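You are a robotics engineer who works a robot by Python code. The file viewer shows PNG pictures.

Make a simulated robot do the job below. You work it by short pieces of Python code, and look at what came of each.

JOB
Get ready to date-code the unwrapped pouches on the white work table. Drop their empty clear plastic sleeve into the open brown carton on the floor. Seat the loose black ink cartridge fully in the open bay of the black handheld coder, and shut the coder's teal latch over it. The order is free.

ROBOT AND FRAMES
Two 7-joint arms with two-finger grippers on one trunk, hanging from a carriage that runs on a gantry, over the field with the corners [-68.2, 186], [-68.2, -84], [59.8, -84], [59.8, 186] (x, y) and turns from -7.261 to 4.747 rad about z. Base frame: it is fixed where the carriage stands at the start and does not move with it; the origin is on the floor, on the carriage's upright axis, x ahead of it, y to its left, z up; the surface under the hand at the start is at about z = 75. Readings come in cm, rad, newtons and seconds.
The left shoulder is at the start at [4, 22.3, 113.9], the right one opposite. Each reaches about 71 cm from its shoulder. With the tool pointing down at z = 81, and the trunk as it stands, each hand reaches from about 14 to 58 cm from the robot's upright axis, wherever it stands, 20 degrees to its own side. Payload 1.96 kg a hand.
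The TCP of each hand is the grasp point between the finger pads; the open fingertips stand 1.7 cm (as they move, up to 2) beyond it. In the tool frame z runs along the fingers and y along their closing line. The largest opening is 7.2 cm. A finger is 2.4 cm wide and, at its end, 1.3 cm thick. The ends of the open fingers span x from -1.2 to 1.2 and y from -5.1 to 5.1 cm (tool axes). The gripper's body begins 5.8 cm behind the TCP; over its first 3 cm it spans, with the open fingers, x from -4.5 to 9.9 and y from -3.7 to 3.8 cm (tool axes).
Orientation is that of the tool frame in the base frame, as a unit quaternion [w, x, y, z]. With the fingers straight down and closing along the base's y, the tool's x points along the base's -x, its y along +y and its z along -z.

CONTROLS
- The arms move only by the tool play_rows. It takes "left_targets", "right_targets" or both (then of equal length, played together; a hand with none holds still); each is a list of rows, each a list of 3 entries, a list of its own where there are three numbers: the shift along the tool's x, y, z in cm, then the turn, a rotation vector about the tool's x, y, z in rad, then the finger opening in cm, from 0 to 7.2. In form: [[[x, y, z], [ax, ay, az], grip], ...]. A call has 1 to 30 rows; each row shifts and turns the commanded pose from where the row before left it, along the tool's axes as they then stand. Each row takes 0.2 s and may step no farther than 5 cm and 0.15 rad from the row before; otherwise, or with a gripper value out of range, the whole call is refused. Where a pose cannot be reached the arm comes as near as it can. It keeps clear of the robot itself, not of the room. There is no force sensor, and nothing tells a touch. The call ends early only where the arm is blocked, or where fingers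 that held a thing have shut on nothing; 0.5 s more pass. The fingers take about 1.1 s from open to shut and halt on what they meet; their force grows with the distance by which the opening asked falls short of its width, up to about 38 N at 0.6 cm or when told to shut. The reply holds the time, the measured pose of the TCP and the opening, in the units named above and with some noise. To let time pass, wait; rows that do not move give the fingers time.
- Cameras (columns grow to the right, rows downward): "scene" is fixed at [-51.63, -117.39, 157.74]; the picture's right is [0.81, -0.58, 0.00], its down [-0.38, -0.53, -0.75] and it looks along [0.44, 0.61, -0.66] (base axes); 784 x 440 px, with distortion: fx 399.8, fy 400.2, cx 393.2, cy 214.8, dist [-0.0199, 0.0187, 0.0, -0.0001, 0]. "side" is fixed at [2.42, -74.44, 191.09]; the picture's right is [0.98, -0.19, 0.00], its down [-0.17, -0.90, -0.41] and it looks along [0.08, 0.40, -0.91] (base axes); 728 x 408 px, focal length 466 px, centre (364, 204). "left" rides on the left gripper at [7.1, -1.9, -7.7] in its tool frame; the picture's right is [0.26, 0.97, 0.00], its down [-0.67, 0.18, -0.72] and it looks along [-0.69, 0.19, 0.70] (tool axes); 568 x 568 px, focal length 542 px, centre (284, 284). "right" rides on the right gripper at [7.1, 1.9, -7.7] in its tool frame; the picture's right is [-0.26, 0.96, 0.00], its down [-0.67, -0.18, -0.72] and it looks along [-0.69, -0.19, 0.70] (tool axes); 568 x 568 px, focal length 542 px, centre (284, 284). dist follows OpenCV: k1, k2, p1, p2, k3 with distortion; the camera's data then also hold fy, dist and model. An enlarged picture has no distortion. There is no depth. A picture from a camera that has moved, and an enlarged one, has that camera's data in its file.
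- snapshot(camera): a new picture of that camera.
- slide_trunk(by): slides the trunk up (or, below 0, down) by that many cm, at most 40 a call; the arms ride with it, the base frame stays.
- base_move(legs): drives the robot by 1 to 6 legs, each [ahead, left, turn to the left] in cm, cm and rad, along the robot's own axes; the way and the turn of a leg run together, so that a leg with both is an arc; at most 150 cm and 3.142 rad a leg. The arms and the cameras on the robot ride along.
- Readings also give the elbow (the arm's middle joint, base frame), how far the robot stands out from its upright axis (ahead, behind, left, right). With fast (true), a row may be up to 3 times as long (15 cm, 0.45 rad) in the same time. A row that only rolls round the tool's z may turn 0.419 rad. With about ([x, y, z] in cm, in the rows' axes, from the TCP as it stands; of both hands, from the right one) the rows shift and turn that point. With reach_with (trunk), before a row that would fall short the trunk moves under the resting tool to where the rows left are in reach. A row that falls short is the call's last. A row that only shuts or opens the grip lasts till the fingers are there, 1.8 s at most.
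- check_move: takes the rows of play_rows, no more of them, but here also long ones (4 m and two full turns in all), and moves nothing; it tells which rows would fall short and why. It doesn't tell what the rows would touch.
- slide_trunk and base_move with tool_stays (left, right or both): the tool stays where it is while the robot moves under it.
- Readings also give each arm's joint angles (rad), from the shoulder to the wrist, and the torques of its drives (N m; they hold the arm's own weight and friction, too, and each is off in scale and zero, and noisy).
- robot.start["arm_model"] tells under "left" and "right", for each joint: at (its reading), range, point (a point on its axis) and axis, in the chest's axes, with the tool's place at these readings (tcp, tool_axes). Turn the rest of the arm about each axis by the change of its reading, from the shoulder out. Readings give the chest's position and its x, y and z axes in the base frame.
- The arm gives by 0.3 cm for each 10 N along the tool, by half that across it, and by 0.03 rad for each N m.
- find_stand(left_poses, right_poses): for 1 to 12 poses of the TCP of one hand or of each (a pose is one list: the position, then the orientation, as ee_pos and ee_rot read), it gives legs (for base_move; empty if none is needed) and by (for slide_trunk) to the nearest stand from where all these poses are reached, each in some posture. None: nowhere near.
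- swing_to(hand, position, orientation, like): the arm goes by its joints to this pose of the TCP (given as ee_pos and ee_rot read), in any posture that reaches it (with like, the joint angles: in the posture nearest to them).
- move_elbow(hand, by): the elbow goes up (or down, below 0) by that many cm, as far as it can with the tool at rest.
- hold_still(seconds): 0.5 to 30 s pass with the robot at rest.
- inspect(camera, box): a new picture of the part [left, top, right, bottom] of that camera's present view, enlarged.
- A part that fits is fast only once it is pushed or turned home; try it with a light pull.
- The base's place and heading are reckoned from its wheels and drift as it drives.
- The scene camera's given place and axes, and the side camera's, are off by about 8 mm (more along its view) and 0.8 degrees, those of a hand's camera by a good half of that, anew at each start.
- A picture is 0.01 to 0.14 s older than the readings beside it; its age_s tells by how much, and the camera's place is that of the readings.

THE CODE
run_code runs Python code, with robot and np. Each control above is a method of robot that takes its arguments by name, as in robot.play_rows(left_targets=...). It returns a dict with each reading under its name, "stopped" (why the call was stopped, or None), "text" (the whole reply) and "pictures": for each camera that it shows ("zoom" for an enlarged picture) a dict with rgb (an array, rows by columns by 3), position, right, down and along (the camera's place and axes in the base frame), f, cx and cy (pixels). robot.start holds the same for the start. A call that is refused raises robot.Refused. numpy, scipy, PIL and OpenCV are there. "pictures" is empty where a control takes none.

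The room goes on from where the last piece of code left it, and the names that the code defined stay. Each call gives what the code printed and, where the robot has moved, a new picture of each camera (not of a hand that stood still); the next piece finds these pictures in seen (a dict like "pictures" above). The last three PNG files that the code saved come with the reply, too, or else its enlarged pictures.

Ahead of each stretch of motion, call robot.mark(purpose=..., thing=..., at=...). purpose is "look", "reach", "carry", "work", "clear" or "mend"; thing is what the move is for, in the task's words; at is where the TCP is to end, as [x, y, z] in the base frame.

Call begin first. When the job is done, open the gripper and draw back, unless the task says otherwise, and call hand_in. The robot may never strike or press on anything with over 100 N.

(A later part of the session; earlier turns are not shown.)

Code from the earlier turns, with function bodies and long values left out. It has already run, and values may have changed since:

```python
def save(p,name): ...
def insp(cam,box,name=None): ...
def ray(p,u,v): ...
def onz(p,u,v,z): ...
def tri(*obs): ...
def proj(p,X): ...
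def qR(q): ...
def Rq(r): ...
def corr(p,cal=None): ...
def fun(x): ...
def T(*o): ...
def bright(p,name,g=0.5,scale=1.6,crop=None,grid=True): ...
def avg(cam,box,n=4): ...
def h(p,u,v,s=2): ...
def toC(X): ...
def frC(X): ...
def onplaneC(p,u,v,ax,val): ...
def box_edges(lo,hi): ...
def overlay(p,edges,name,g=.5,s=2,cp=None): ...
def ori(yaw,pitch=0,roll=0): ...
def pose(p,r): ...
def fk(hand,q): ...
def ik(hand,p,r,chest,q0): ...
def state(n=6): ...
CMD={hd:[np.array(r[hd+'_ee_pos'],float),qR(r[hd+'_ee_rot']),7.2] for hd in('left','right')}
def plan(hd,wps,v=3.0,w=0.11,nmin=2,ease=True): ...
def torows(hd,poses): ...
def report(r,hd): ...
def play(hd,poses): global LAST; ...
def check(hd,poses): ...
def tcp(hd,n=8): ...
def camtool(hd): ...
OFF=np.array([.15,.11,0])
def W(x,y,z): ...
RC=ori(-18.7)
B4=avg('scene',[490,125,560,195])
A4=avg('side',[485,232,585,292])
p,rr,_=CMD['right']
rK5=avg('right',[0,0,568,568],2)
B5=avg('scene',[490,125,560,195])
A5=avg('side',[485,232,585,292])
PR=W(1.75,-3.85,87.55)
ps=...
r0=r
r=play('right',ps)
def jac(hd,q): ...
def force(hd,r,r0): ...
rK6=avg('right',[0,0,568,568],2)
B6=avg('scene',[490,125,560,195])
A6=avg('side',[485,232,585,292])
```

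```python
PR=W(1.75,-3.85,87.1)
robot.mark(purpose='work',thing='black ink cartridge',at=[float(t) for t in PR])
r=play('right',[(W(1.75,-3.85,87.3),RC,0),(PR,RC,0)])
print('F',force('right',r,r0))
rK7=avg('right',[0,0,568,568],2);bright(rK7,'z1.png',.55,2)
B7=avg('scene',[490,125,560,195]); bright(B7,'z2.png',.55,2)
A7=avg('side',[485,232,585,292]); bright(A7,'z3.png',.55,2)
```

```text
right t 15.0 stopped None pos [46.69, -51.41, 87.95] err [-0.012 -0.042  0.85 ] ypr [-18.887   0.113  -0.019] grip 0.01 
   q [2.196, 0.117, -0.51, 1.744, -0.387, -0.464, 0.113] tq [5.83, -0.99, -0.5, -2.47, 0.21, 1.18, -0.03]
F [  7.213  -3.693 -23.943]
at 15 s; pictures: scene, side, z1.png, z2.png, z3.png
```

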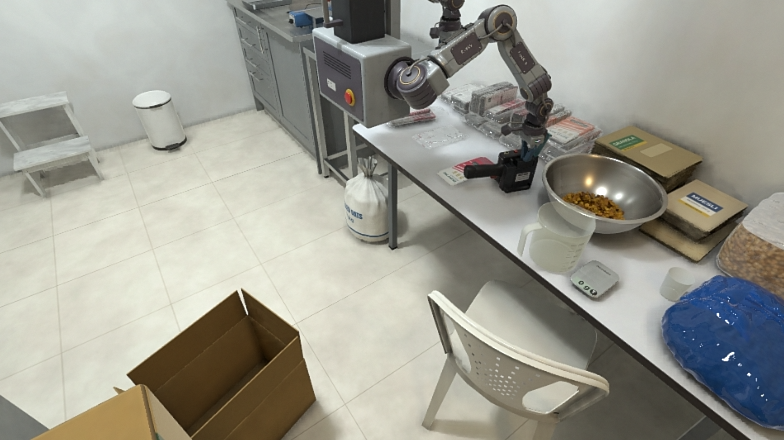

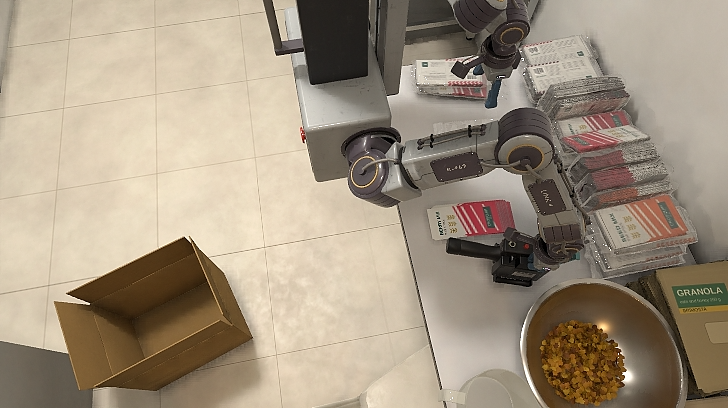

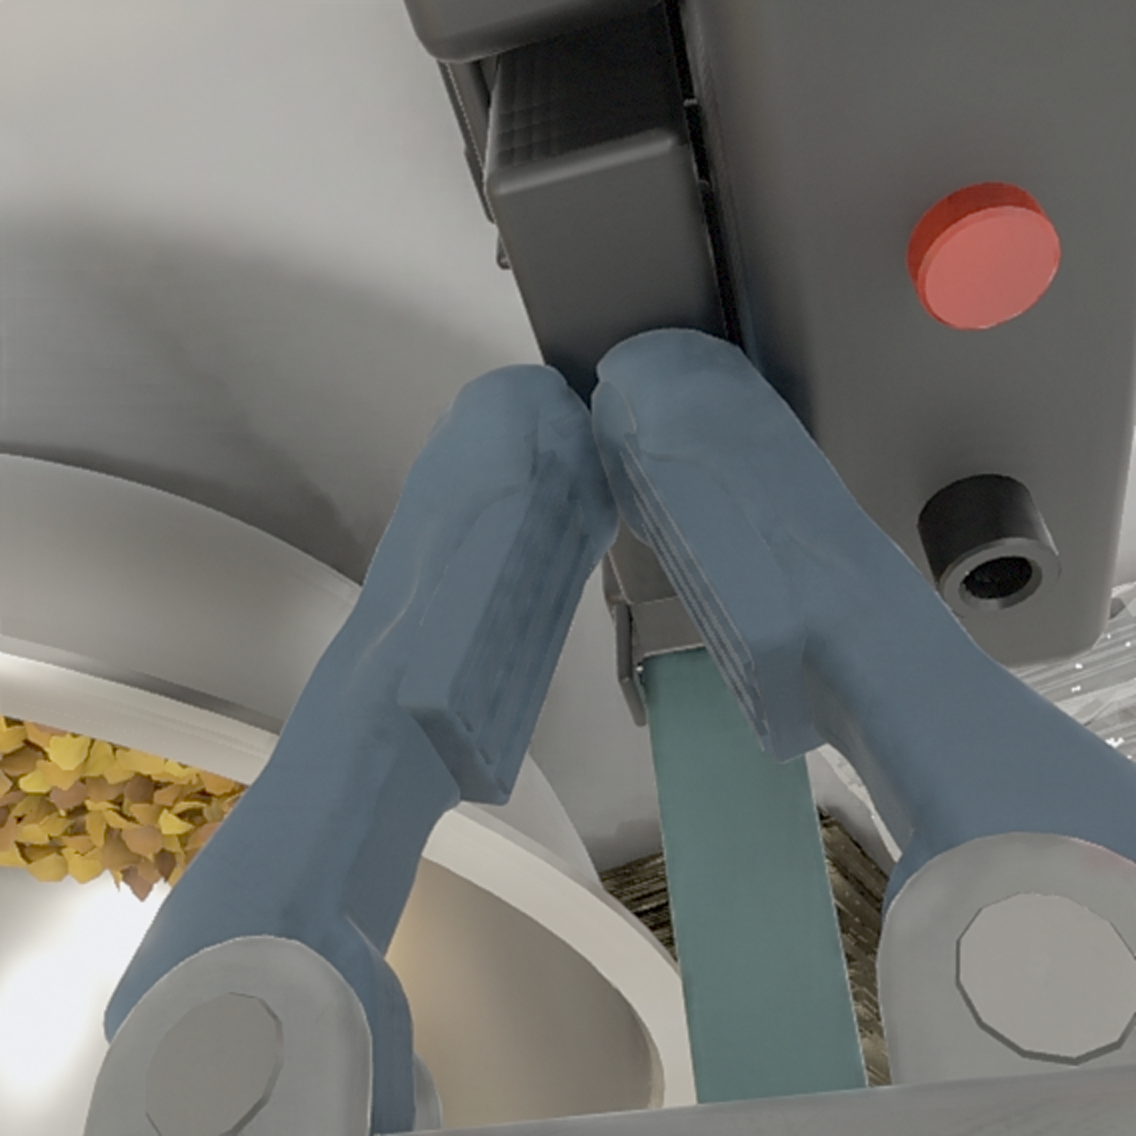

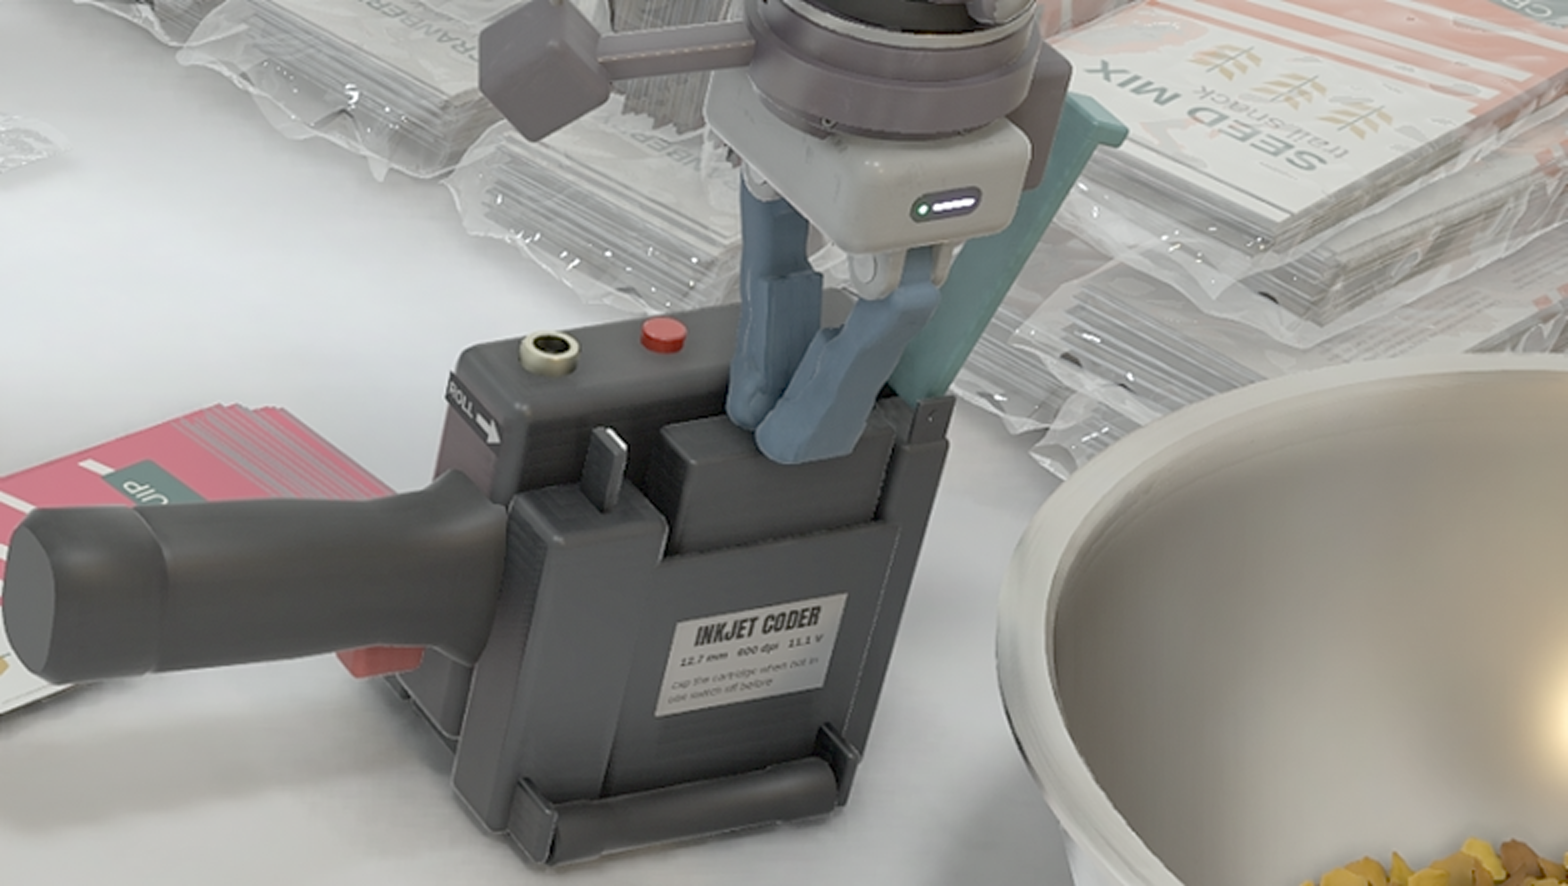

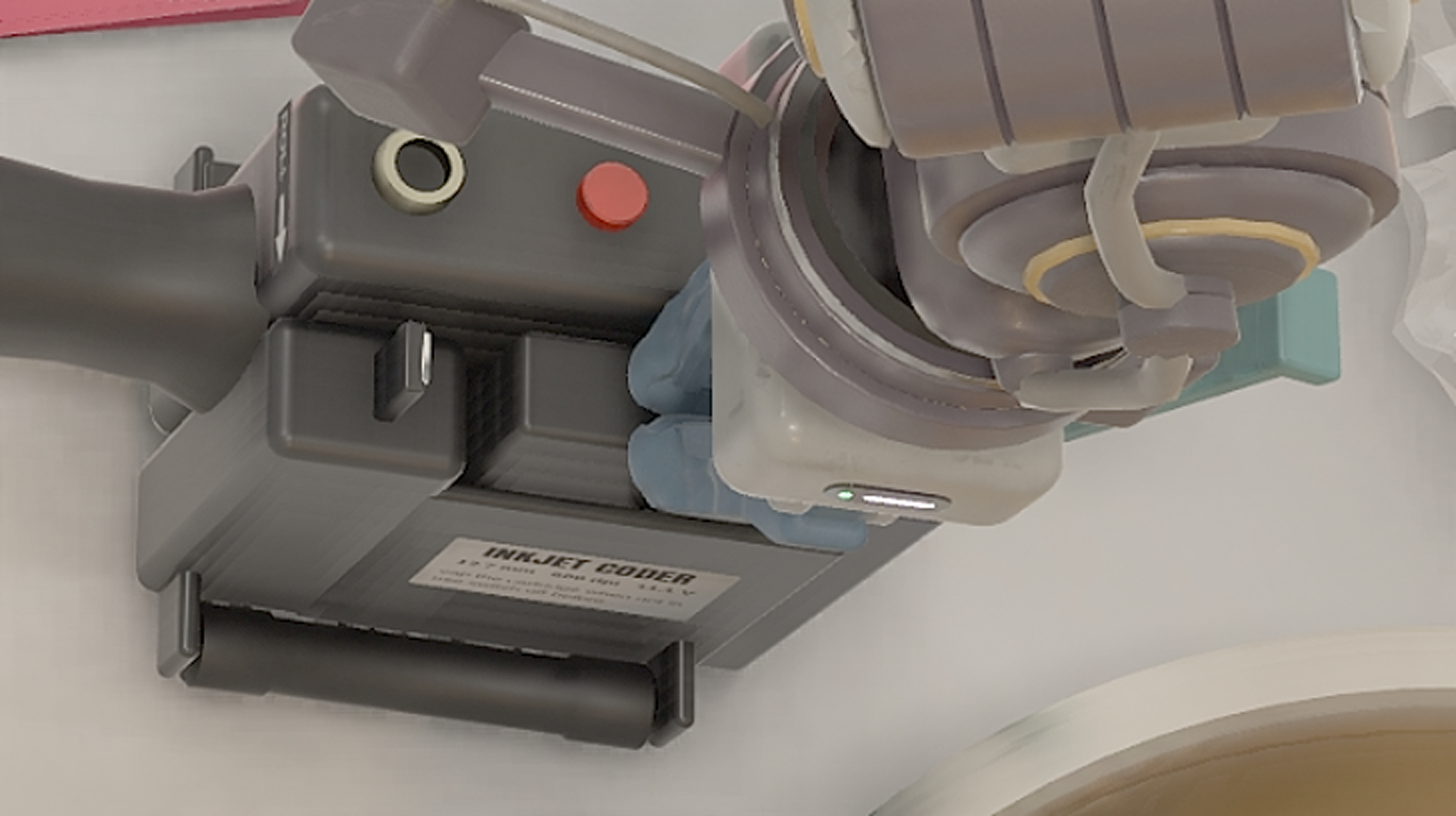

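```python
YL=-3.55
def arc(phi,rad=6.8):
    a=np.radians(phi);c=np.array([5.6,86.64])+rad*np.array([-np.cos(a),np.sin(a)])+0.3*np.array([np.sin(a),np.cos(a)])
    return W(c[0]+1.15,YL,c[1]+1.75)
robot.mark(purpose='reach',thing="coder's teal latch",at=[float(t) for t in W(11.3,YL,94.7)])
ps=plan('right',[(W(1.9,-3.8,91),None,None),(W(4.5,YL,96.6),None,None),(W(8.5,YL,98.2),None,None),(W(11.2,YL,97.2),None,None),(W(11.4,YL,94.7),None,None)],v=2.0)
for p in ps: print(toC(p[0]-OFF))
check('right',ps)
r=play('right',ps);r0=r
robot.mark(purpose='work',thing="coder's teal latch",at=[float(t) for t in arc(0)])
if not r['stopped']:
    r=play('right',[(W(10.8,YL,94.7),RC,0),(W(10.1,YL,94.8),RC,0),(W(9.4,YL,94.95),RC,0),(W(8.8,YL,95.1),RC,0)])
rK8=avg('right',[0,0,568,568],2);bright(rK8,'z1.png',.55,2)
B8=avg('scene',[490,125,560,195]); bright(B8,'z2.png',.55,2)
A8=avg('side',[485,232,585,292]); bright(A8,'z3.png',.55,2)
```

```text
[ 1.758 -3.847 87.932]
[ 1.794 -3.835 89.111]
[ 1.87  -3.81  90.545]
[ 2.099 -3.766 92.209]
[ 2.779 -3.691 94.106]
[ 3.807 -3.602 95.841]
[ 5.058 -3.528 97.015]
[ 6.915 -3.535 97.904]
[ 8.775 -3.55  98.187]
[10.673 -3.55  97.664]
[11.271 -3.55  96.852]
[11.377 -3.55  95.702]
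[11.4  -3.55 94.7 ]
13 rows: every row is in reach
right t 18.1 stopped None pos [55.84, -54.02, 94.7] err [-0.099  0.158  0.   ] ypr [-18.887   0.094  -0.132] grip 0.01 
   q [2.147, 0.232, -0.445, 1.196, -0.412, -0.915, 0.234] tq [14.07, -3.75, -1.18, -4.12, 0.02, 0.04, 0.0]
right t 19.3 stopped None pos [53.35, -53.33, 95.11] err [-0.126  0.014  0.01 ] ypr [-18.887  -0.132  -0.094] grip 0.01 
   q [2.236, 0.178, -0.496, 1.382, -0.419, -0.826, 0.206] tq [13.44, -3.86, -1.42, -4.15, -0.06, -0.13, 0.0]
at 19 s; pictures: scene, right, side, z1.png, z2.png, z3.png
```

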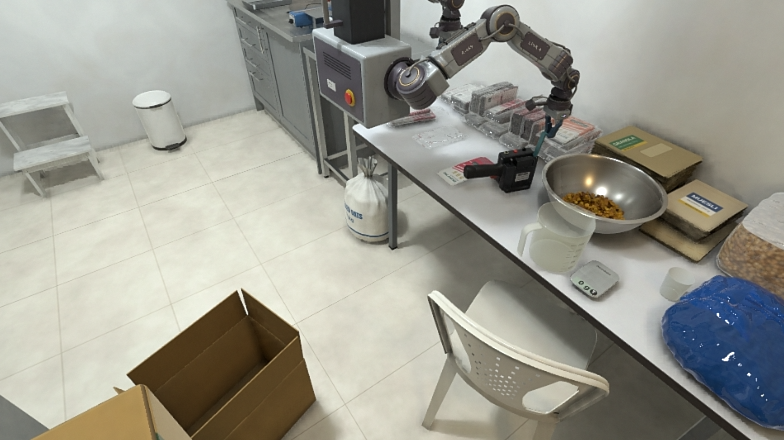

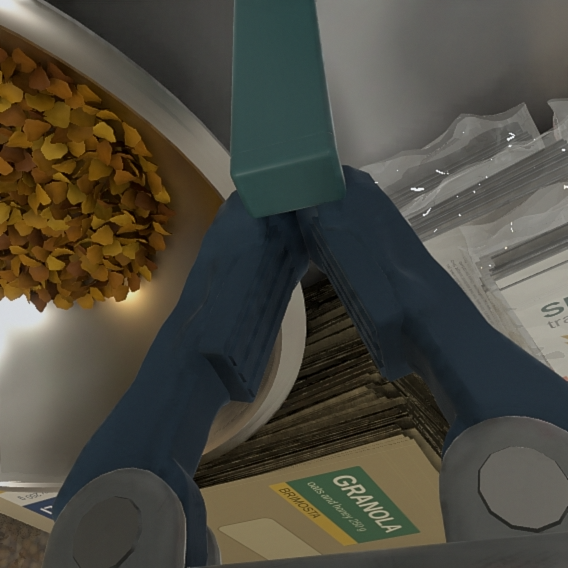

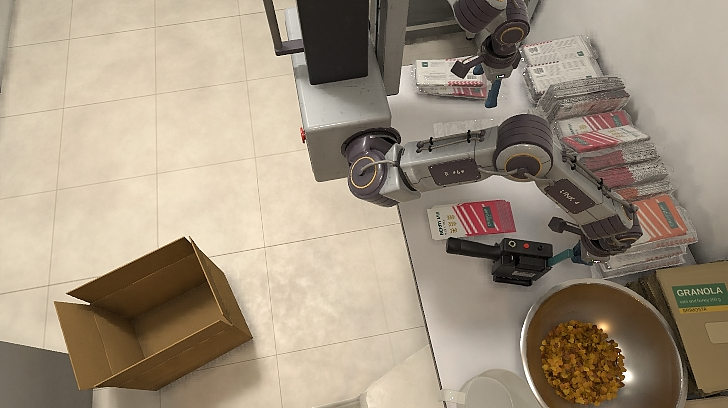

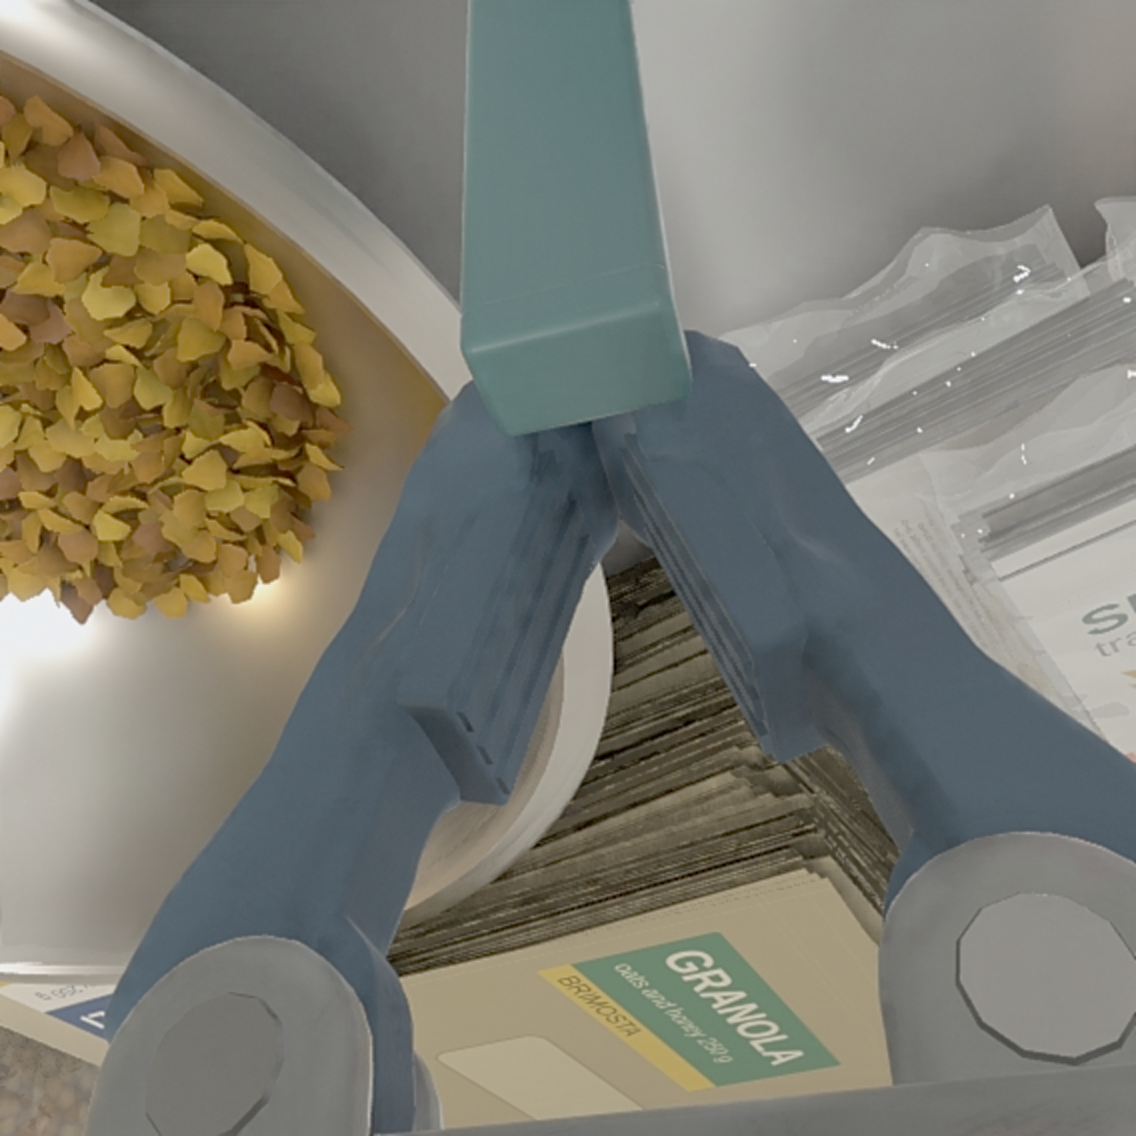

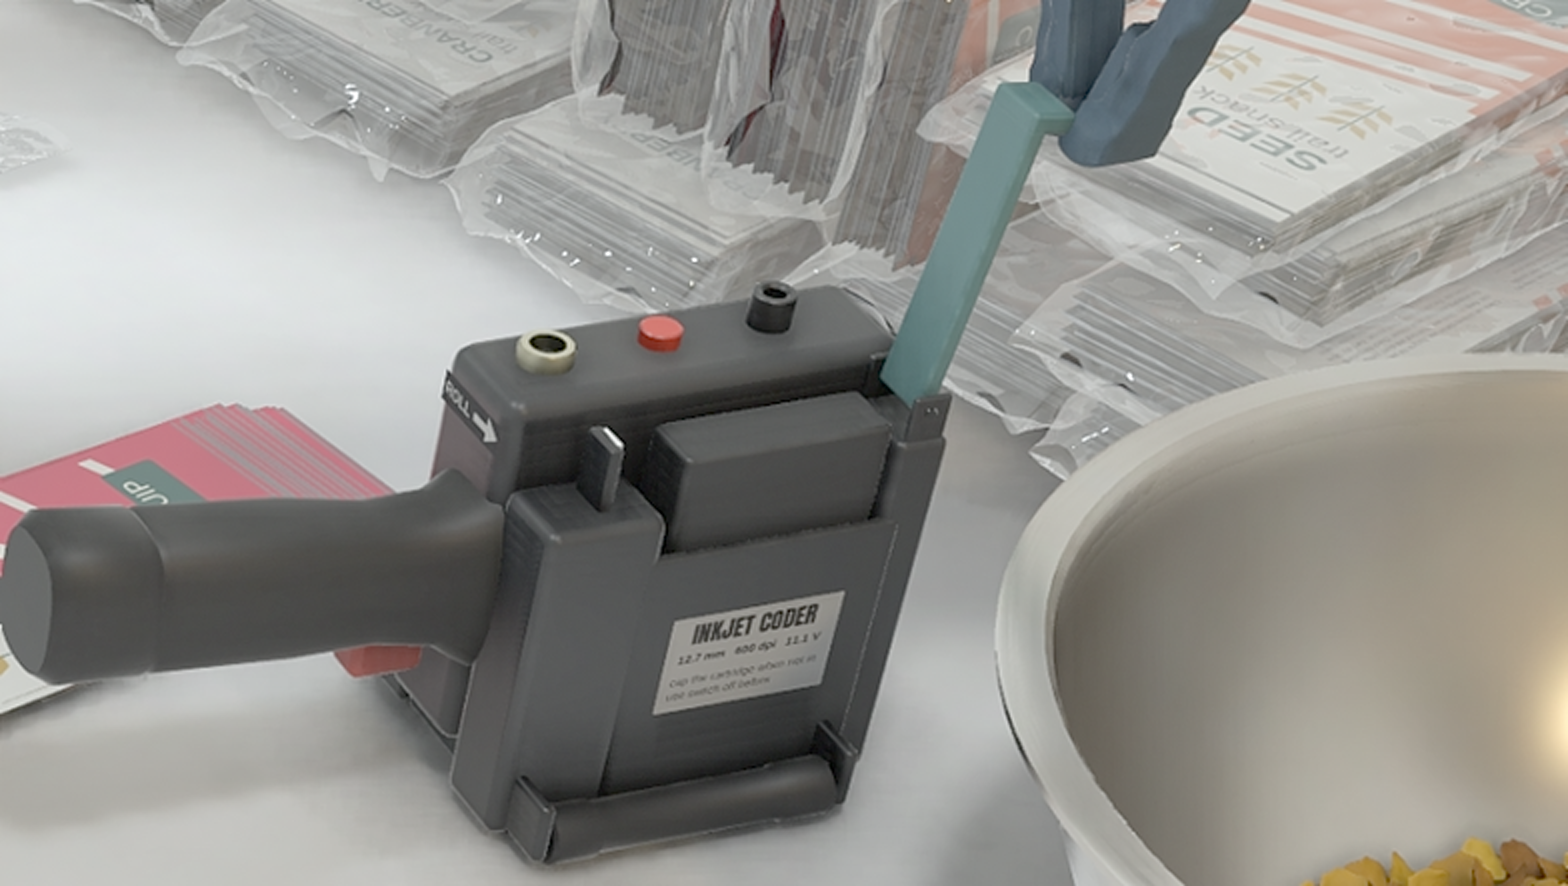

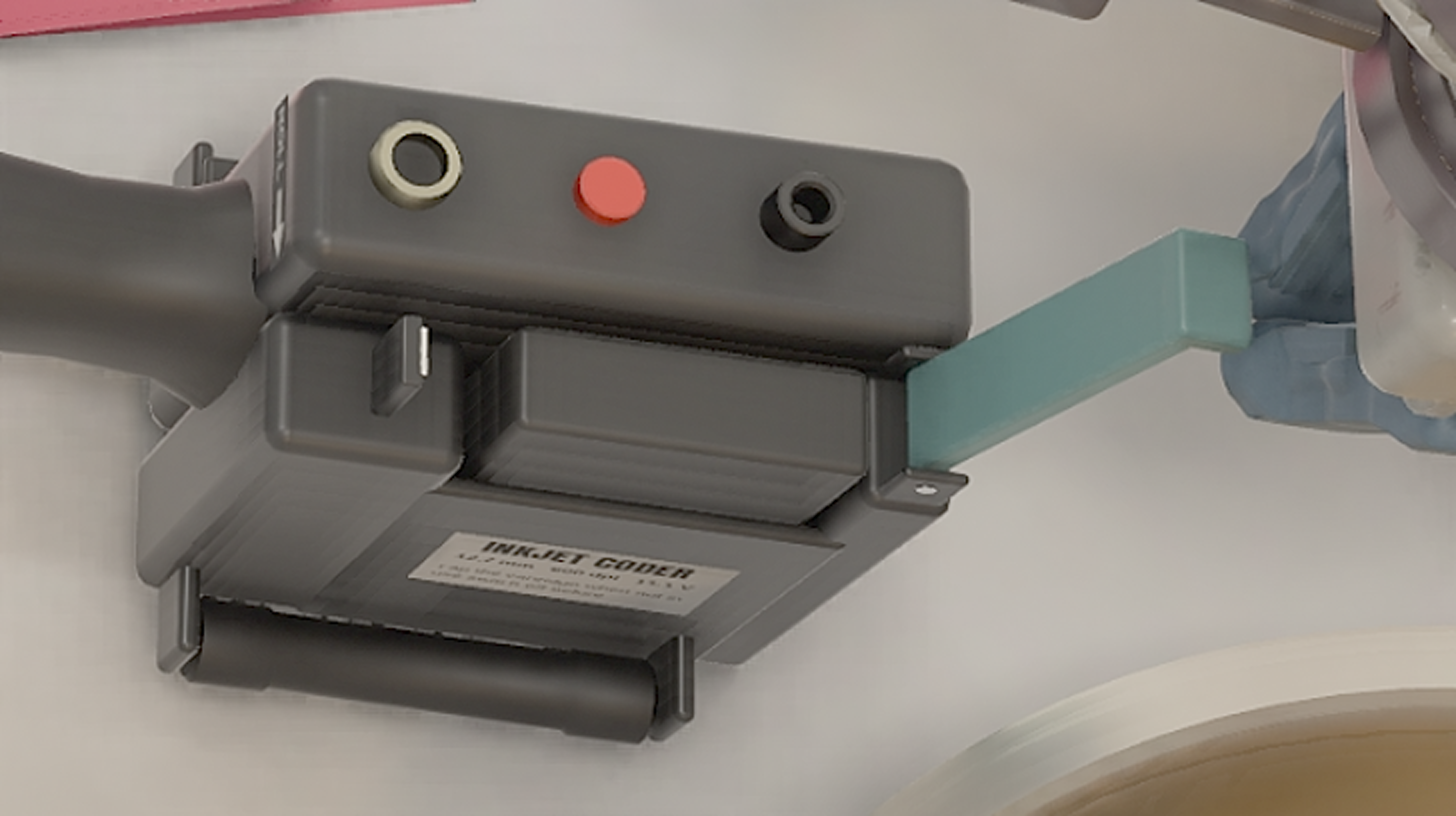

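```python
phis=[98,90,81,72,63,54,45,36,28,20,13,7,3,0]
ps=[(arc(f),RC,0) for f in phis]
for p in ps: print(toC(p[0]-OFF))
r=play('right',ps)
rK9=avg('right',[0,0,568,568],2);bright(rK9,'z1.png',.55,2)
B9=avg('scene',[490,125,560,195]); bright(B9,'z2.png',.55,2)
A9=avg('side',[485,232,585,292]); bright(A9,'z3.png',.55,2)
```

```text
[ 7.993 -3.55  95.082]
[ 7.05 -3.55 95.19]
[ 5.983 -3.55  95.153]
[ 4.934 -3.55  94.95 ]
[ 3.93  -3.55  94.585]
[ 2.996 -3.55  94.068]
[ 2.154 -3.55  93.41 ]
[ 1.425 -3.55  92.63 ]
[ 0.887 -3.55  91.847]
[ 0.463 -3.55  90.998]
[ 0.192 -3.55  90.212]
[ 0.037 -3.55  89.516]
[-0.025 -3.55  89.045]
[-0.05 -3.55 88.69]
right t 22.5 stopped None pos [44.93, -50.59, 88.59] err [-0.163 -0.083 -0.1  ] ypr [-18.887   0.094  -0.132] grip 0.01 
   q [2.243, 0.061, -0.543, 1.852, -0.417, -0.419, 0.113] tq [11.01, -3.07, -1.68, -2.28, -0.03, 0.05, 0.04]
at 23 s; pictures: scene, right, side, z1.png, z2.png, z3.png
```

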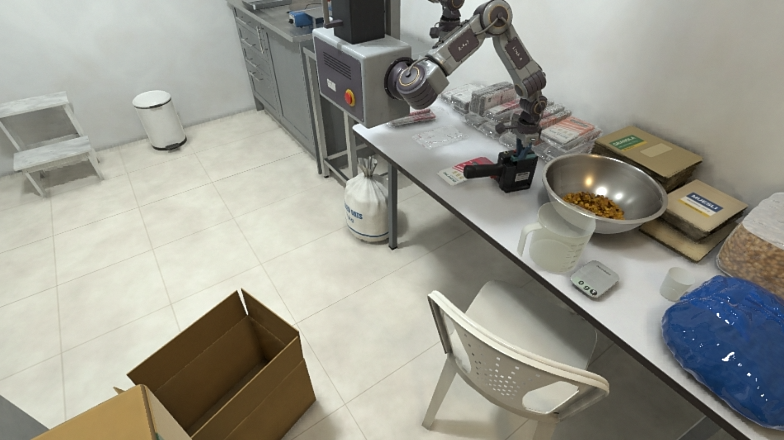

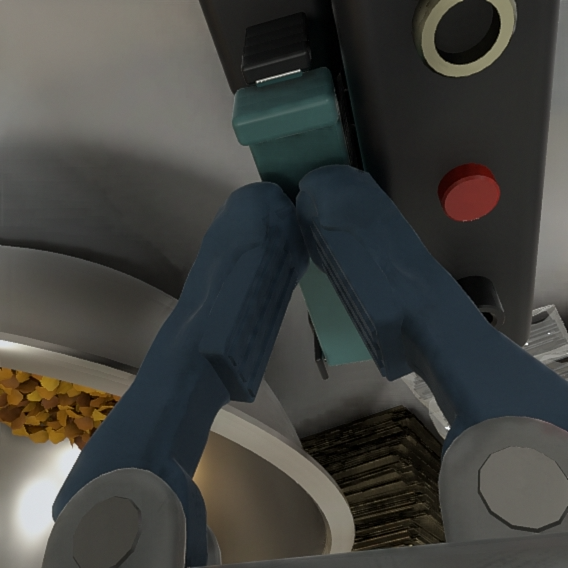

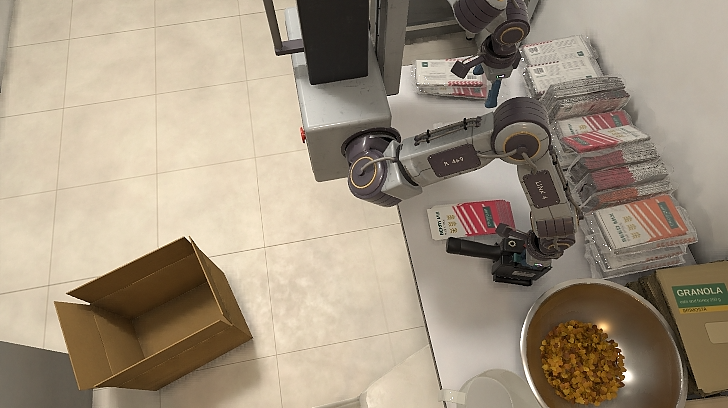

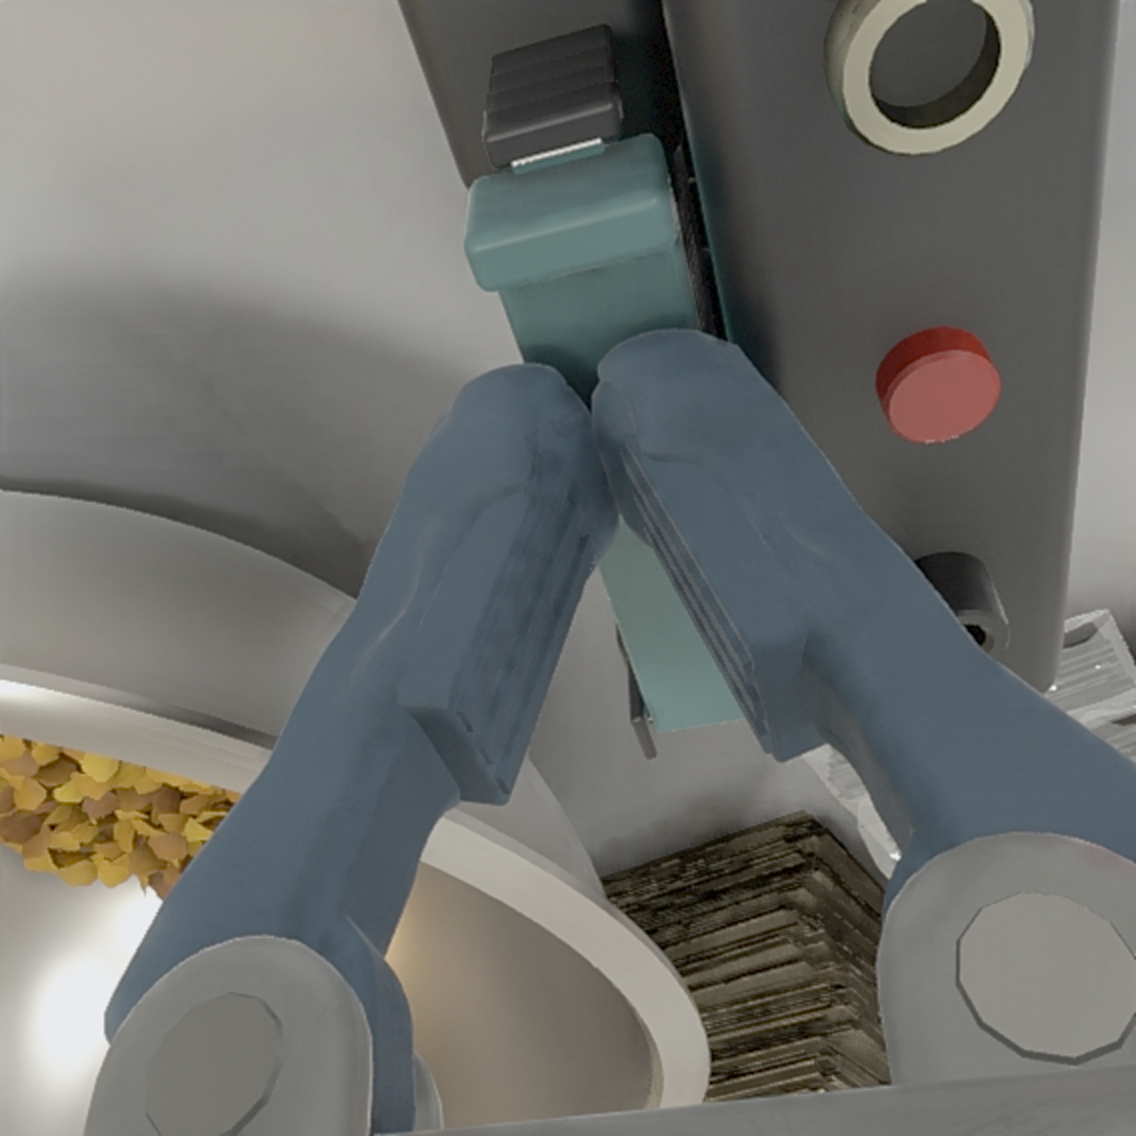

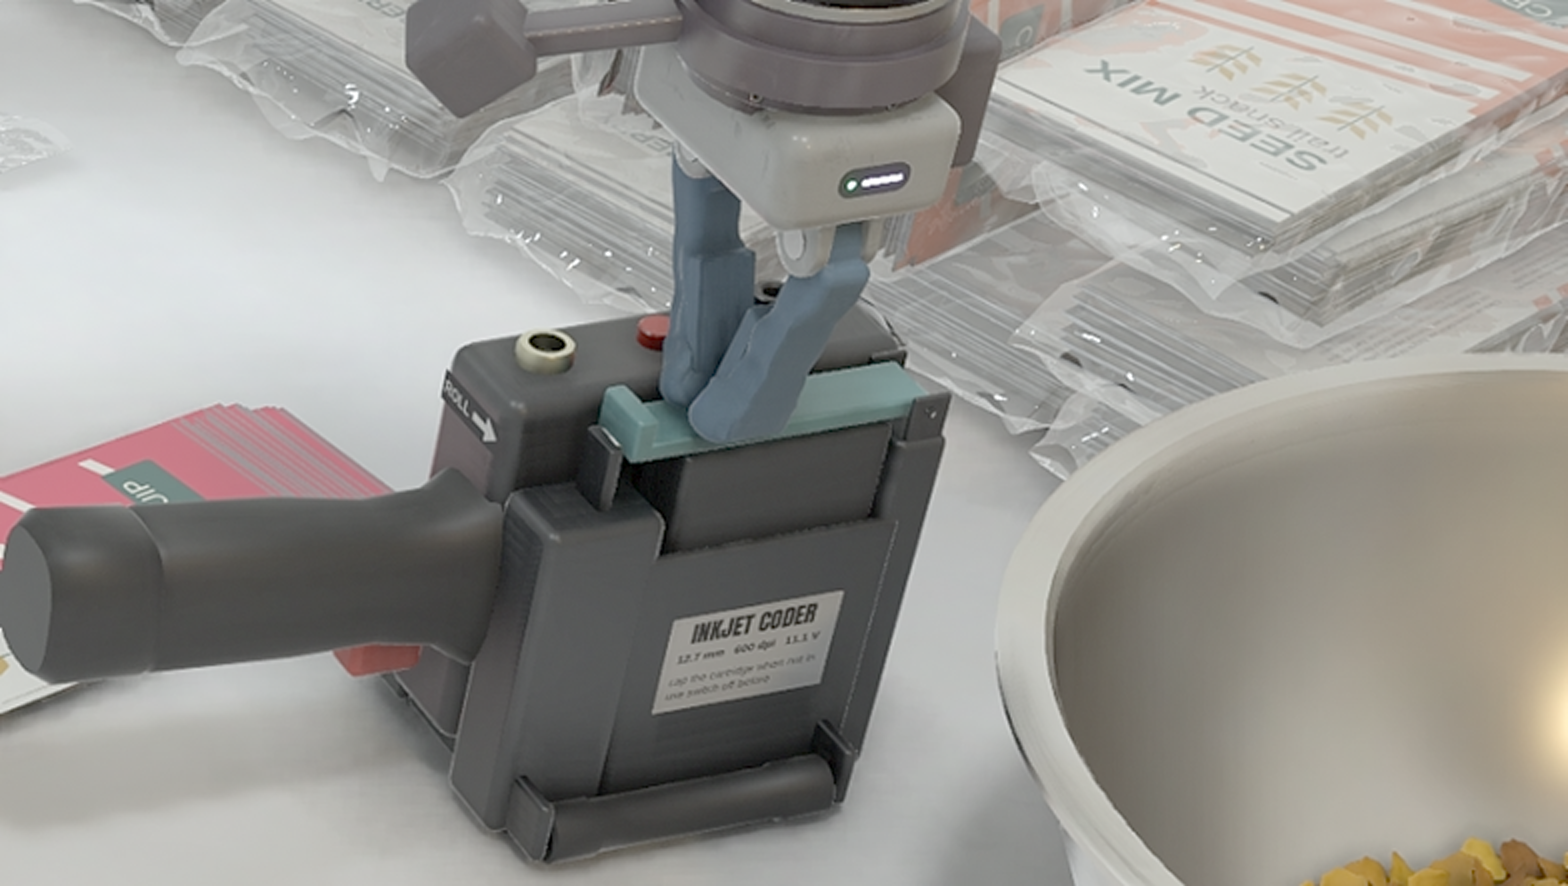

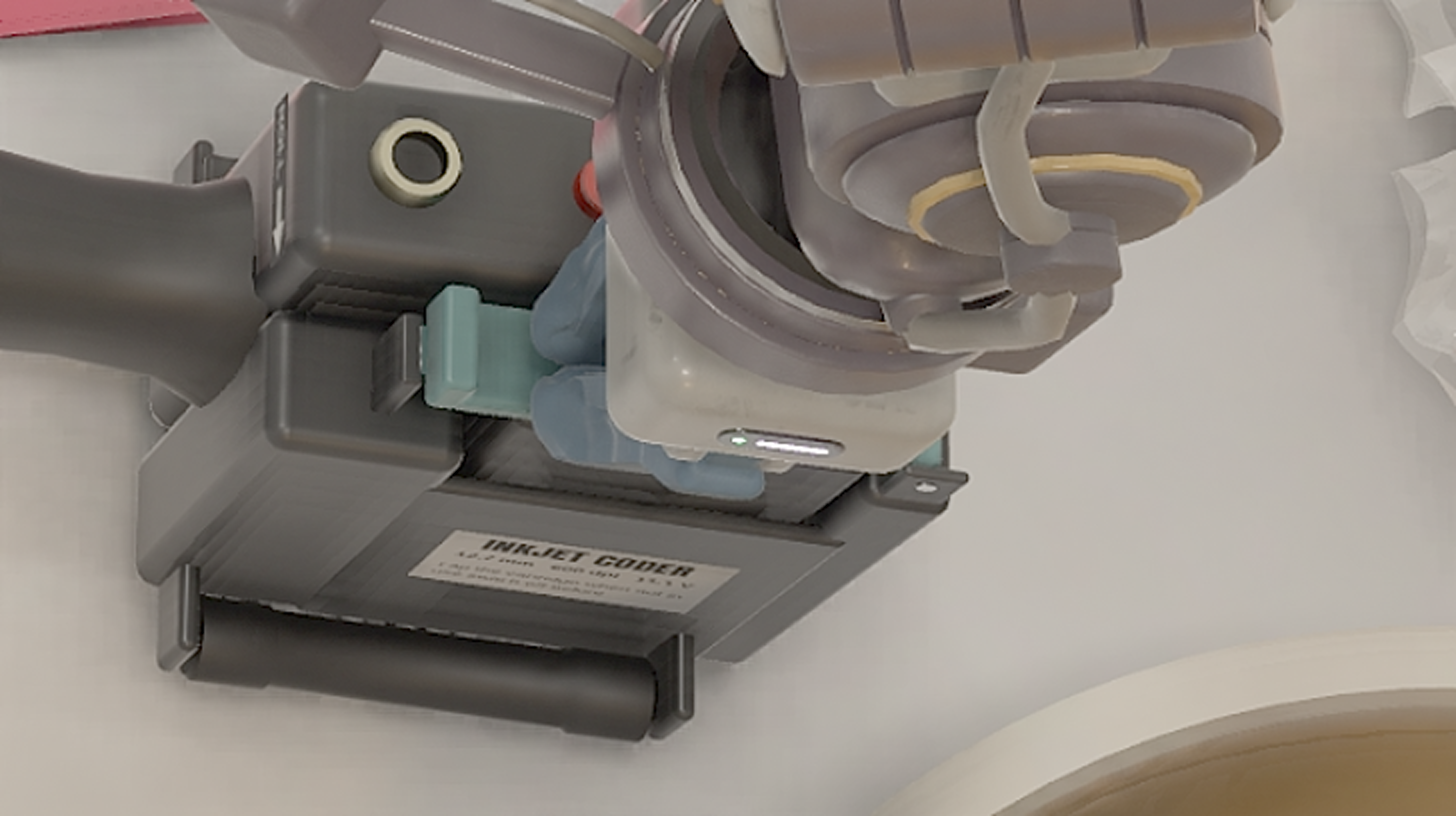

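```python
r0=r
p=CMD['right'][0]
robot.mark(purpose='work',thing="coder's teal latch",at=[float(t) for t in p+[0,0,-.6]])
r=play('right',[(p+[0,0,-.25],RC,0),(p+[0,0,-.45],RC,0),(p+[0,0,-.6],RC,0)])
print('F',force('right',r,r0))
rK10=avg('right',[0,0,568,568],2);bright(rK10,'z1.png',.55,2)
B10=avg('scene',[490,125,560,195]); bright(B10,'z2.png',.55,2)
A10=avg('side',[485,232,585,292]); bright(A10,'z3.png',.55,2)
```

```text
right t 23.4 stopped None pos [44.92, -50.63, 88.56] err [-0.173 -0.123  0.47 ] ypr [-18.887   0.094  -0.132] grip 0.01 
   q [2.241, 0.061, -0.543, 1.852, -0.417, -0.419, 0.113] tq [6.98, -1.06, -0.98, -2.28, 0.12, 0.58, -0.01]
F [  4.154  -3.035 -16.074]
at 24 s; pictures: scene, side, z1.png, z2.png, z3.png
```

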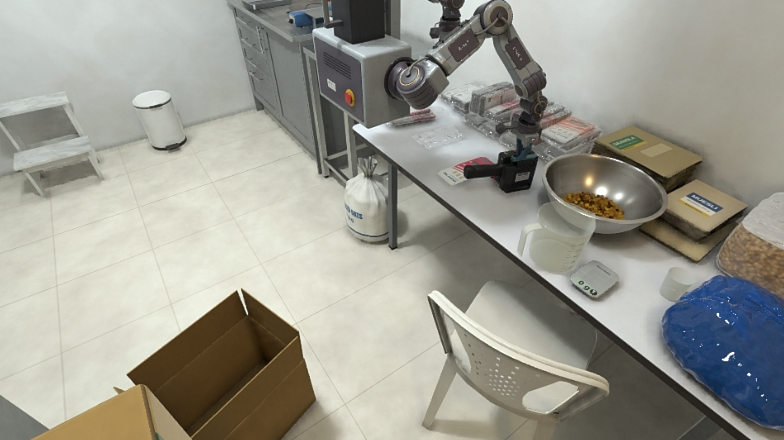

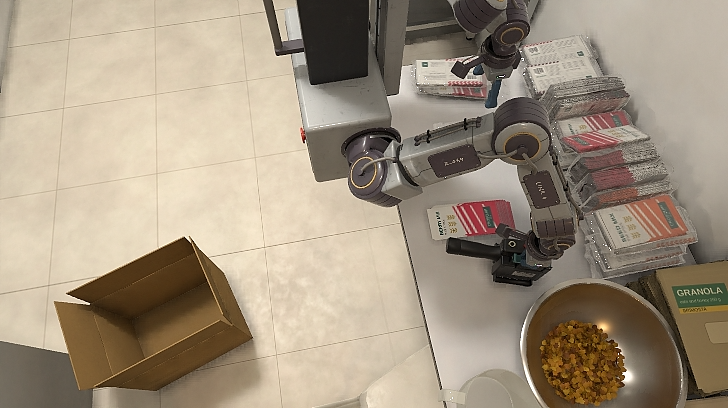

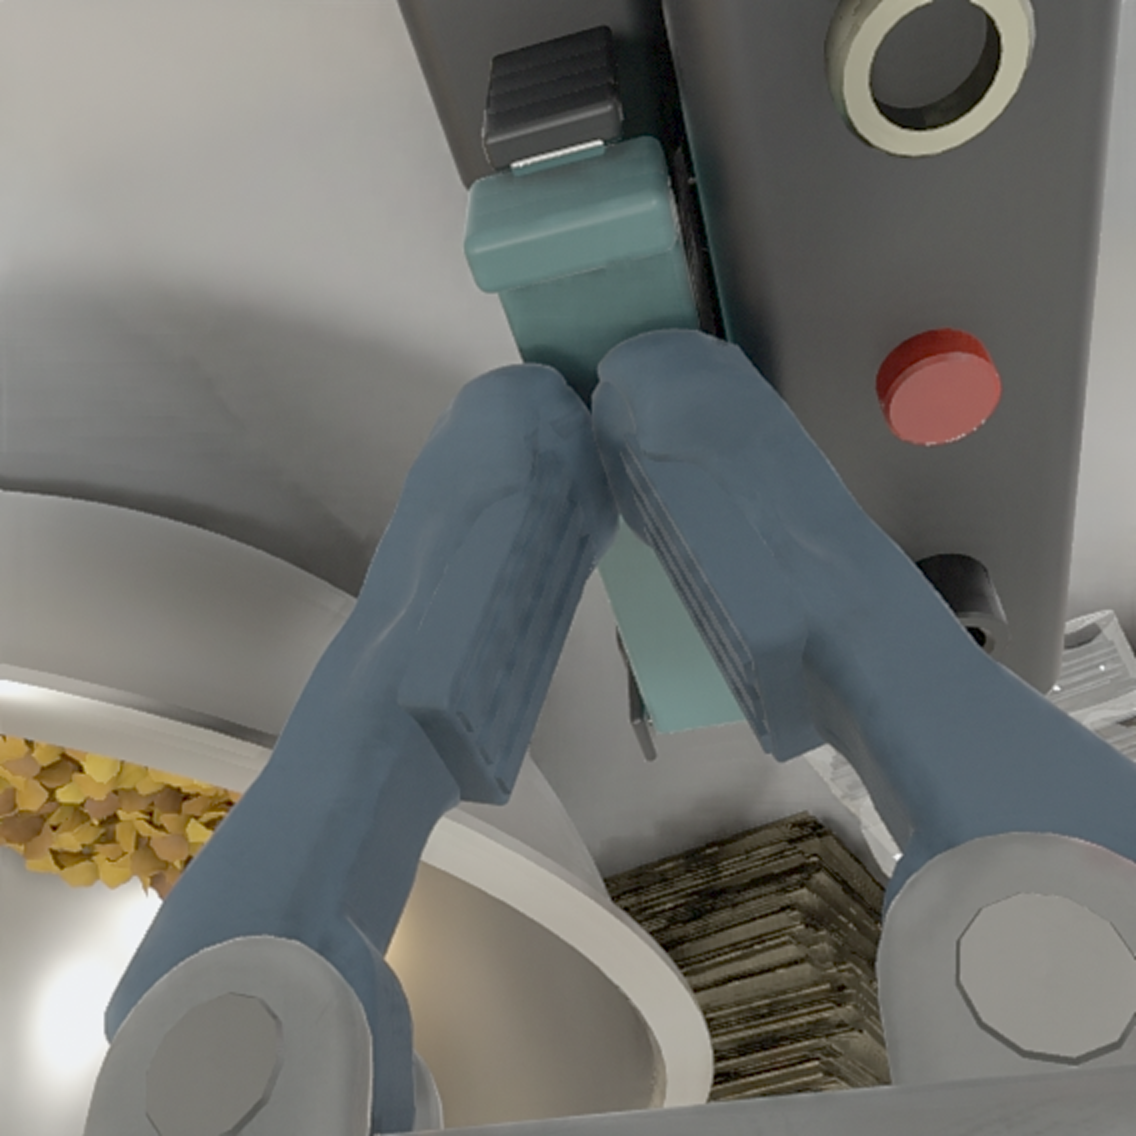

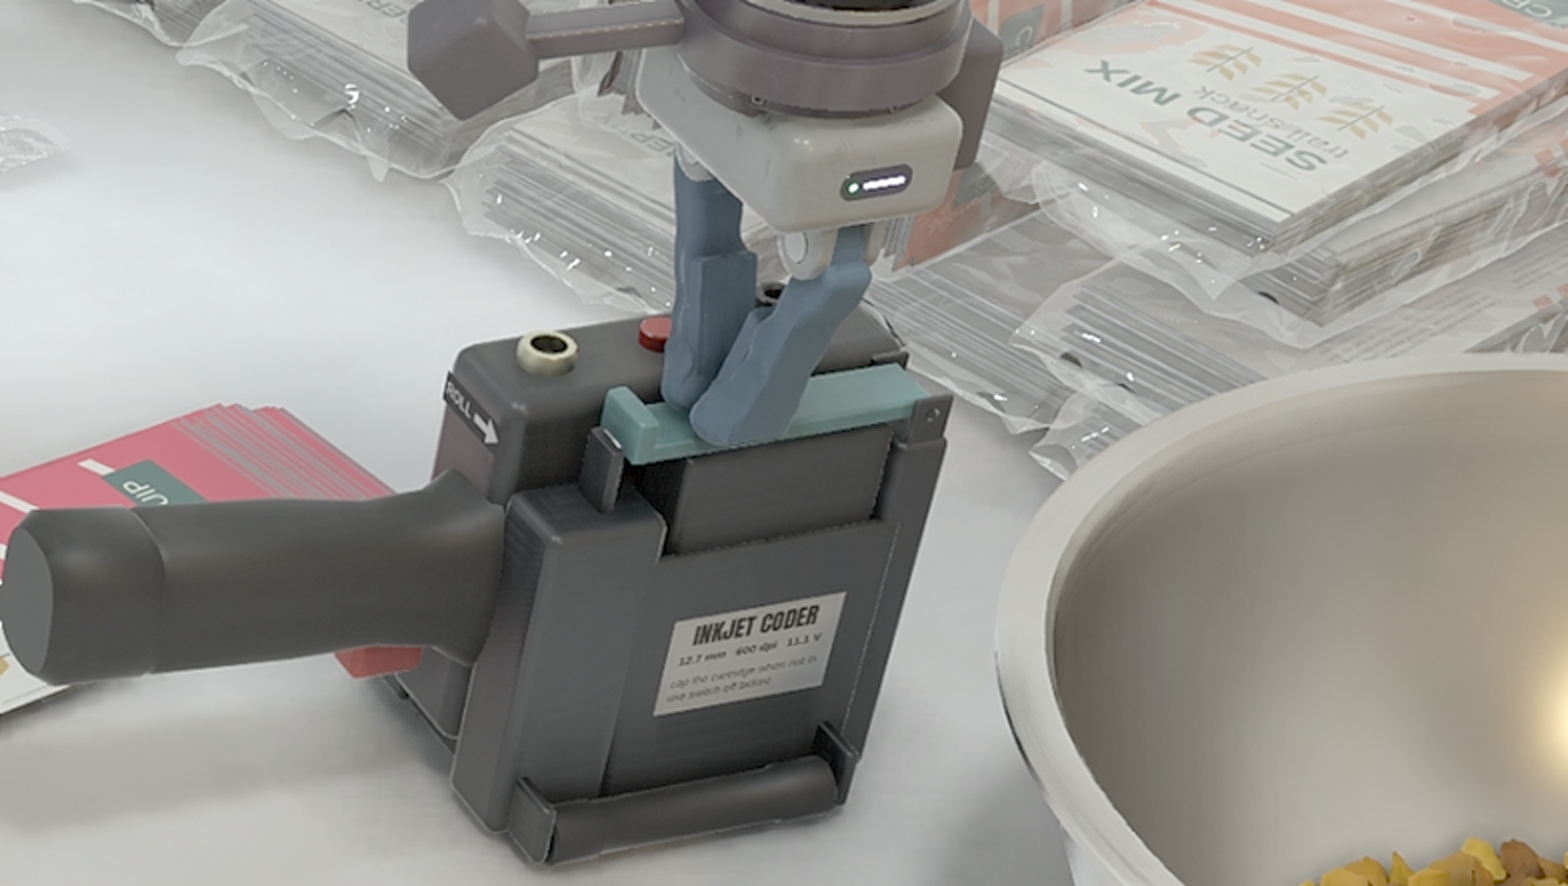

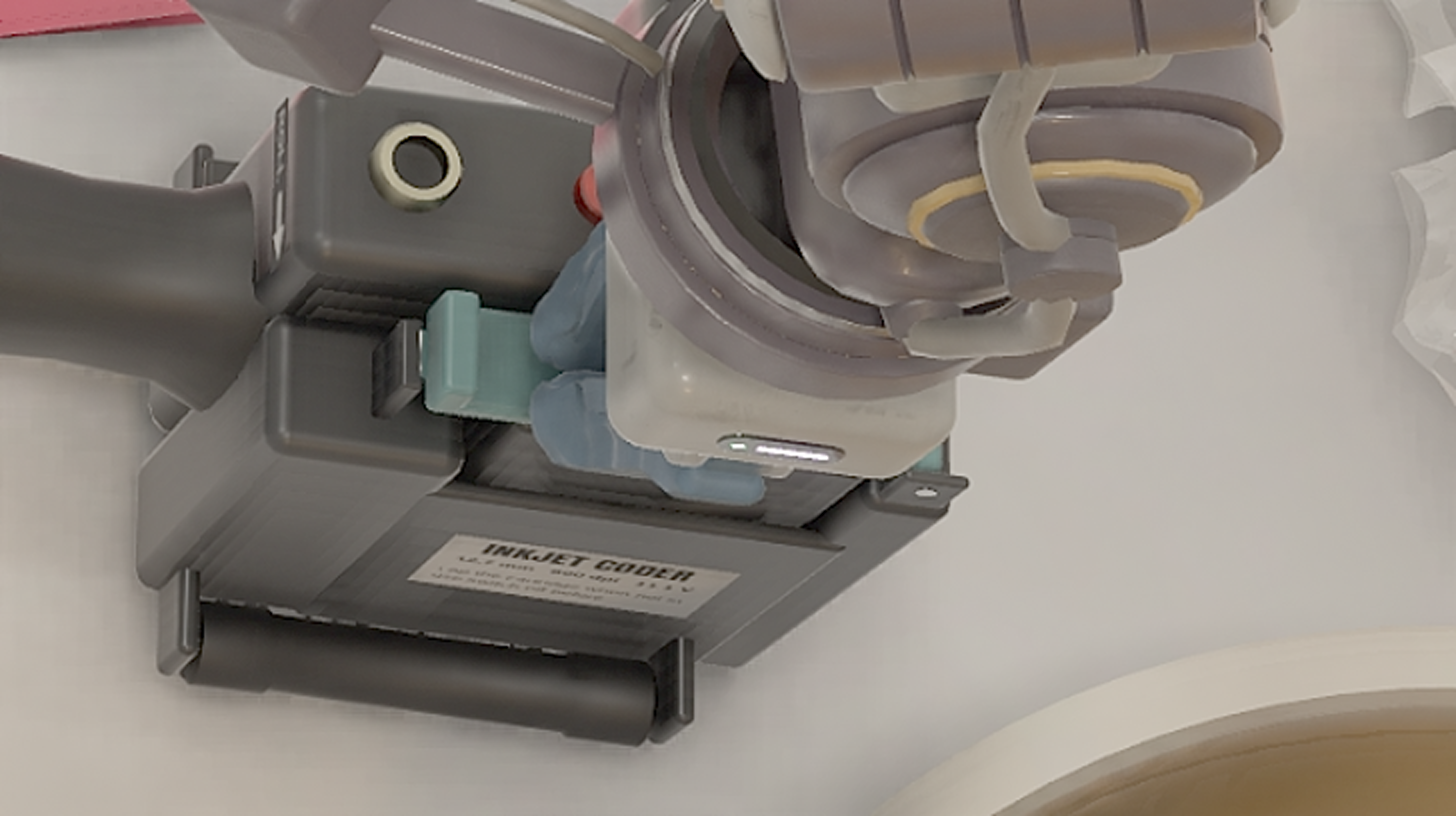

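```python
RB=np.array([34,-48.5,104.])
robot.mark(purpose='clear',thing="coder's teal latch",at=[float(t) for t in RB])
p=CMD['right'][0]
ps=plan('right',[(p+[0,0,3.0],None,0),(p+[-1.5,0.3,8],ori(-16),2.5),(RB,ori(-5),7.2)],v=2.8)
for q in ps: print(toC(q[0]-OFF),q[2])
r=play('right',ps)
rK11=avg('right',[200,0,480,280],2);bright(rK11,'z1.png',.55,2)
B11=avg('scene',[490,125,560,195]); bright(B11,'z2.png',.55,2)
A11=avg('side',[485,232,585,292]); bright(A11,'z3.png',.55,2)
```

```text
[-0.05  -3.55  89.283] 0.0
[-0.05 -3.55 91.05] 0.0
[-0.413 -3.596 93.291] 1.045392017136765
[-1.36  -3.719 95.671] 2.2534825162446213
[-2.572 -3.888 97.747] 3.309186839541896
[-4.216 -4.131 99.679] 4.311460309675904
[ -6.151  -4.425 101.333] 5.257706070299314
[ -8.149  -4.732 102.614] 6.0918964119015335
[ -9.931  -5.008 103.494] 6.75800362497196
[-11.201  -5.206 104.   ] 7.2
right t 26.2 stopped None pos [33.91, -48.6, 103.85] err [-0.09 -0.1  -0.15] ypr [-5.044 -0.005 -0.114] grip 7.18 
   q [2.866, -0.257, -0.812, 2.351, -0.503, -0.712, -0.332] tq [6.67, -2.34, -1.62, -3.5, -0.02, 0.02, -0.01]
at 26 s; pictures: scene, right, side, z1.png, z2.png, z3.png
```

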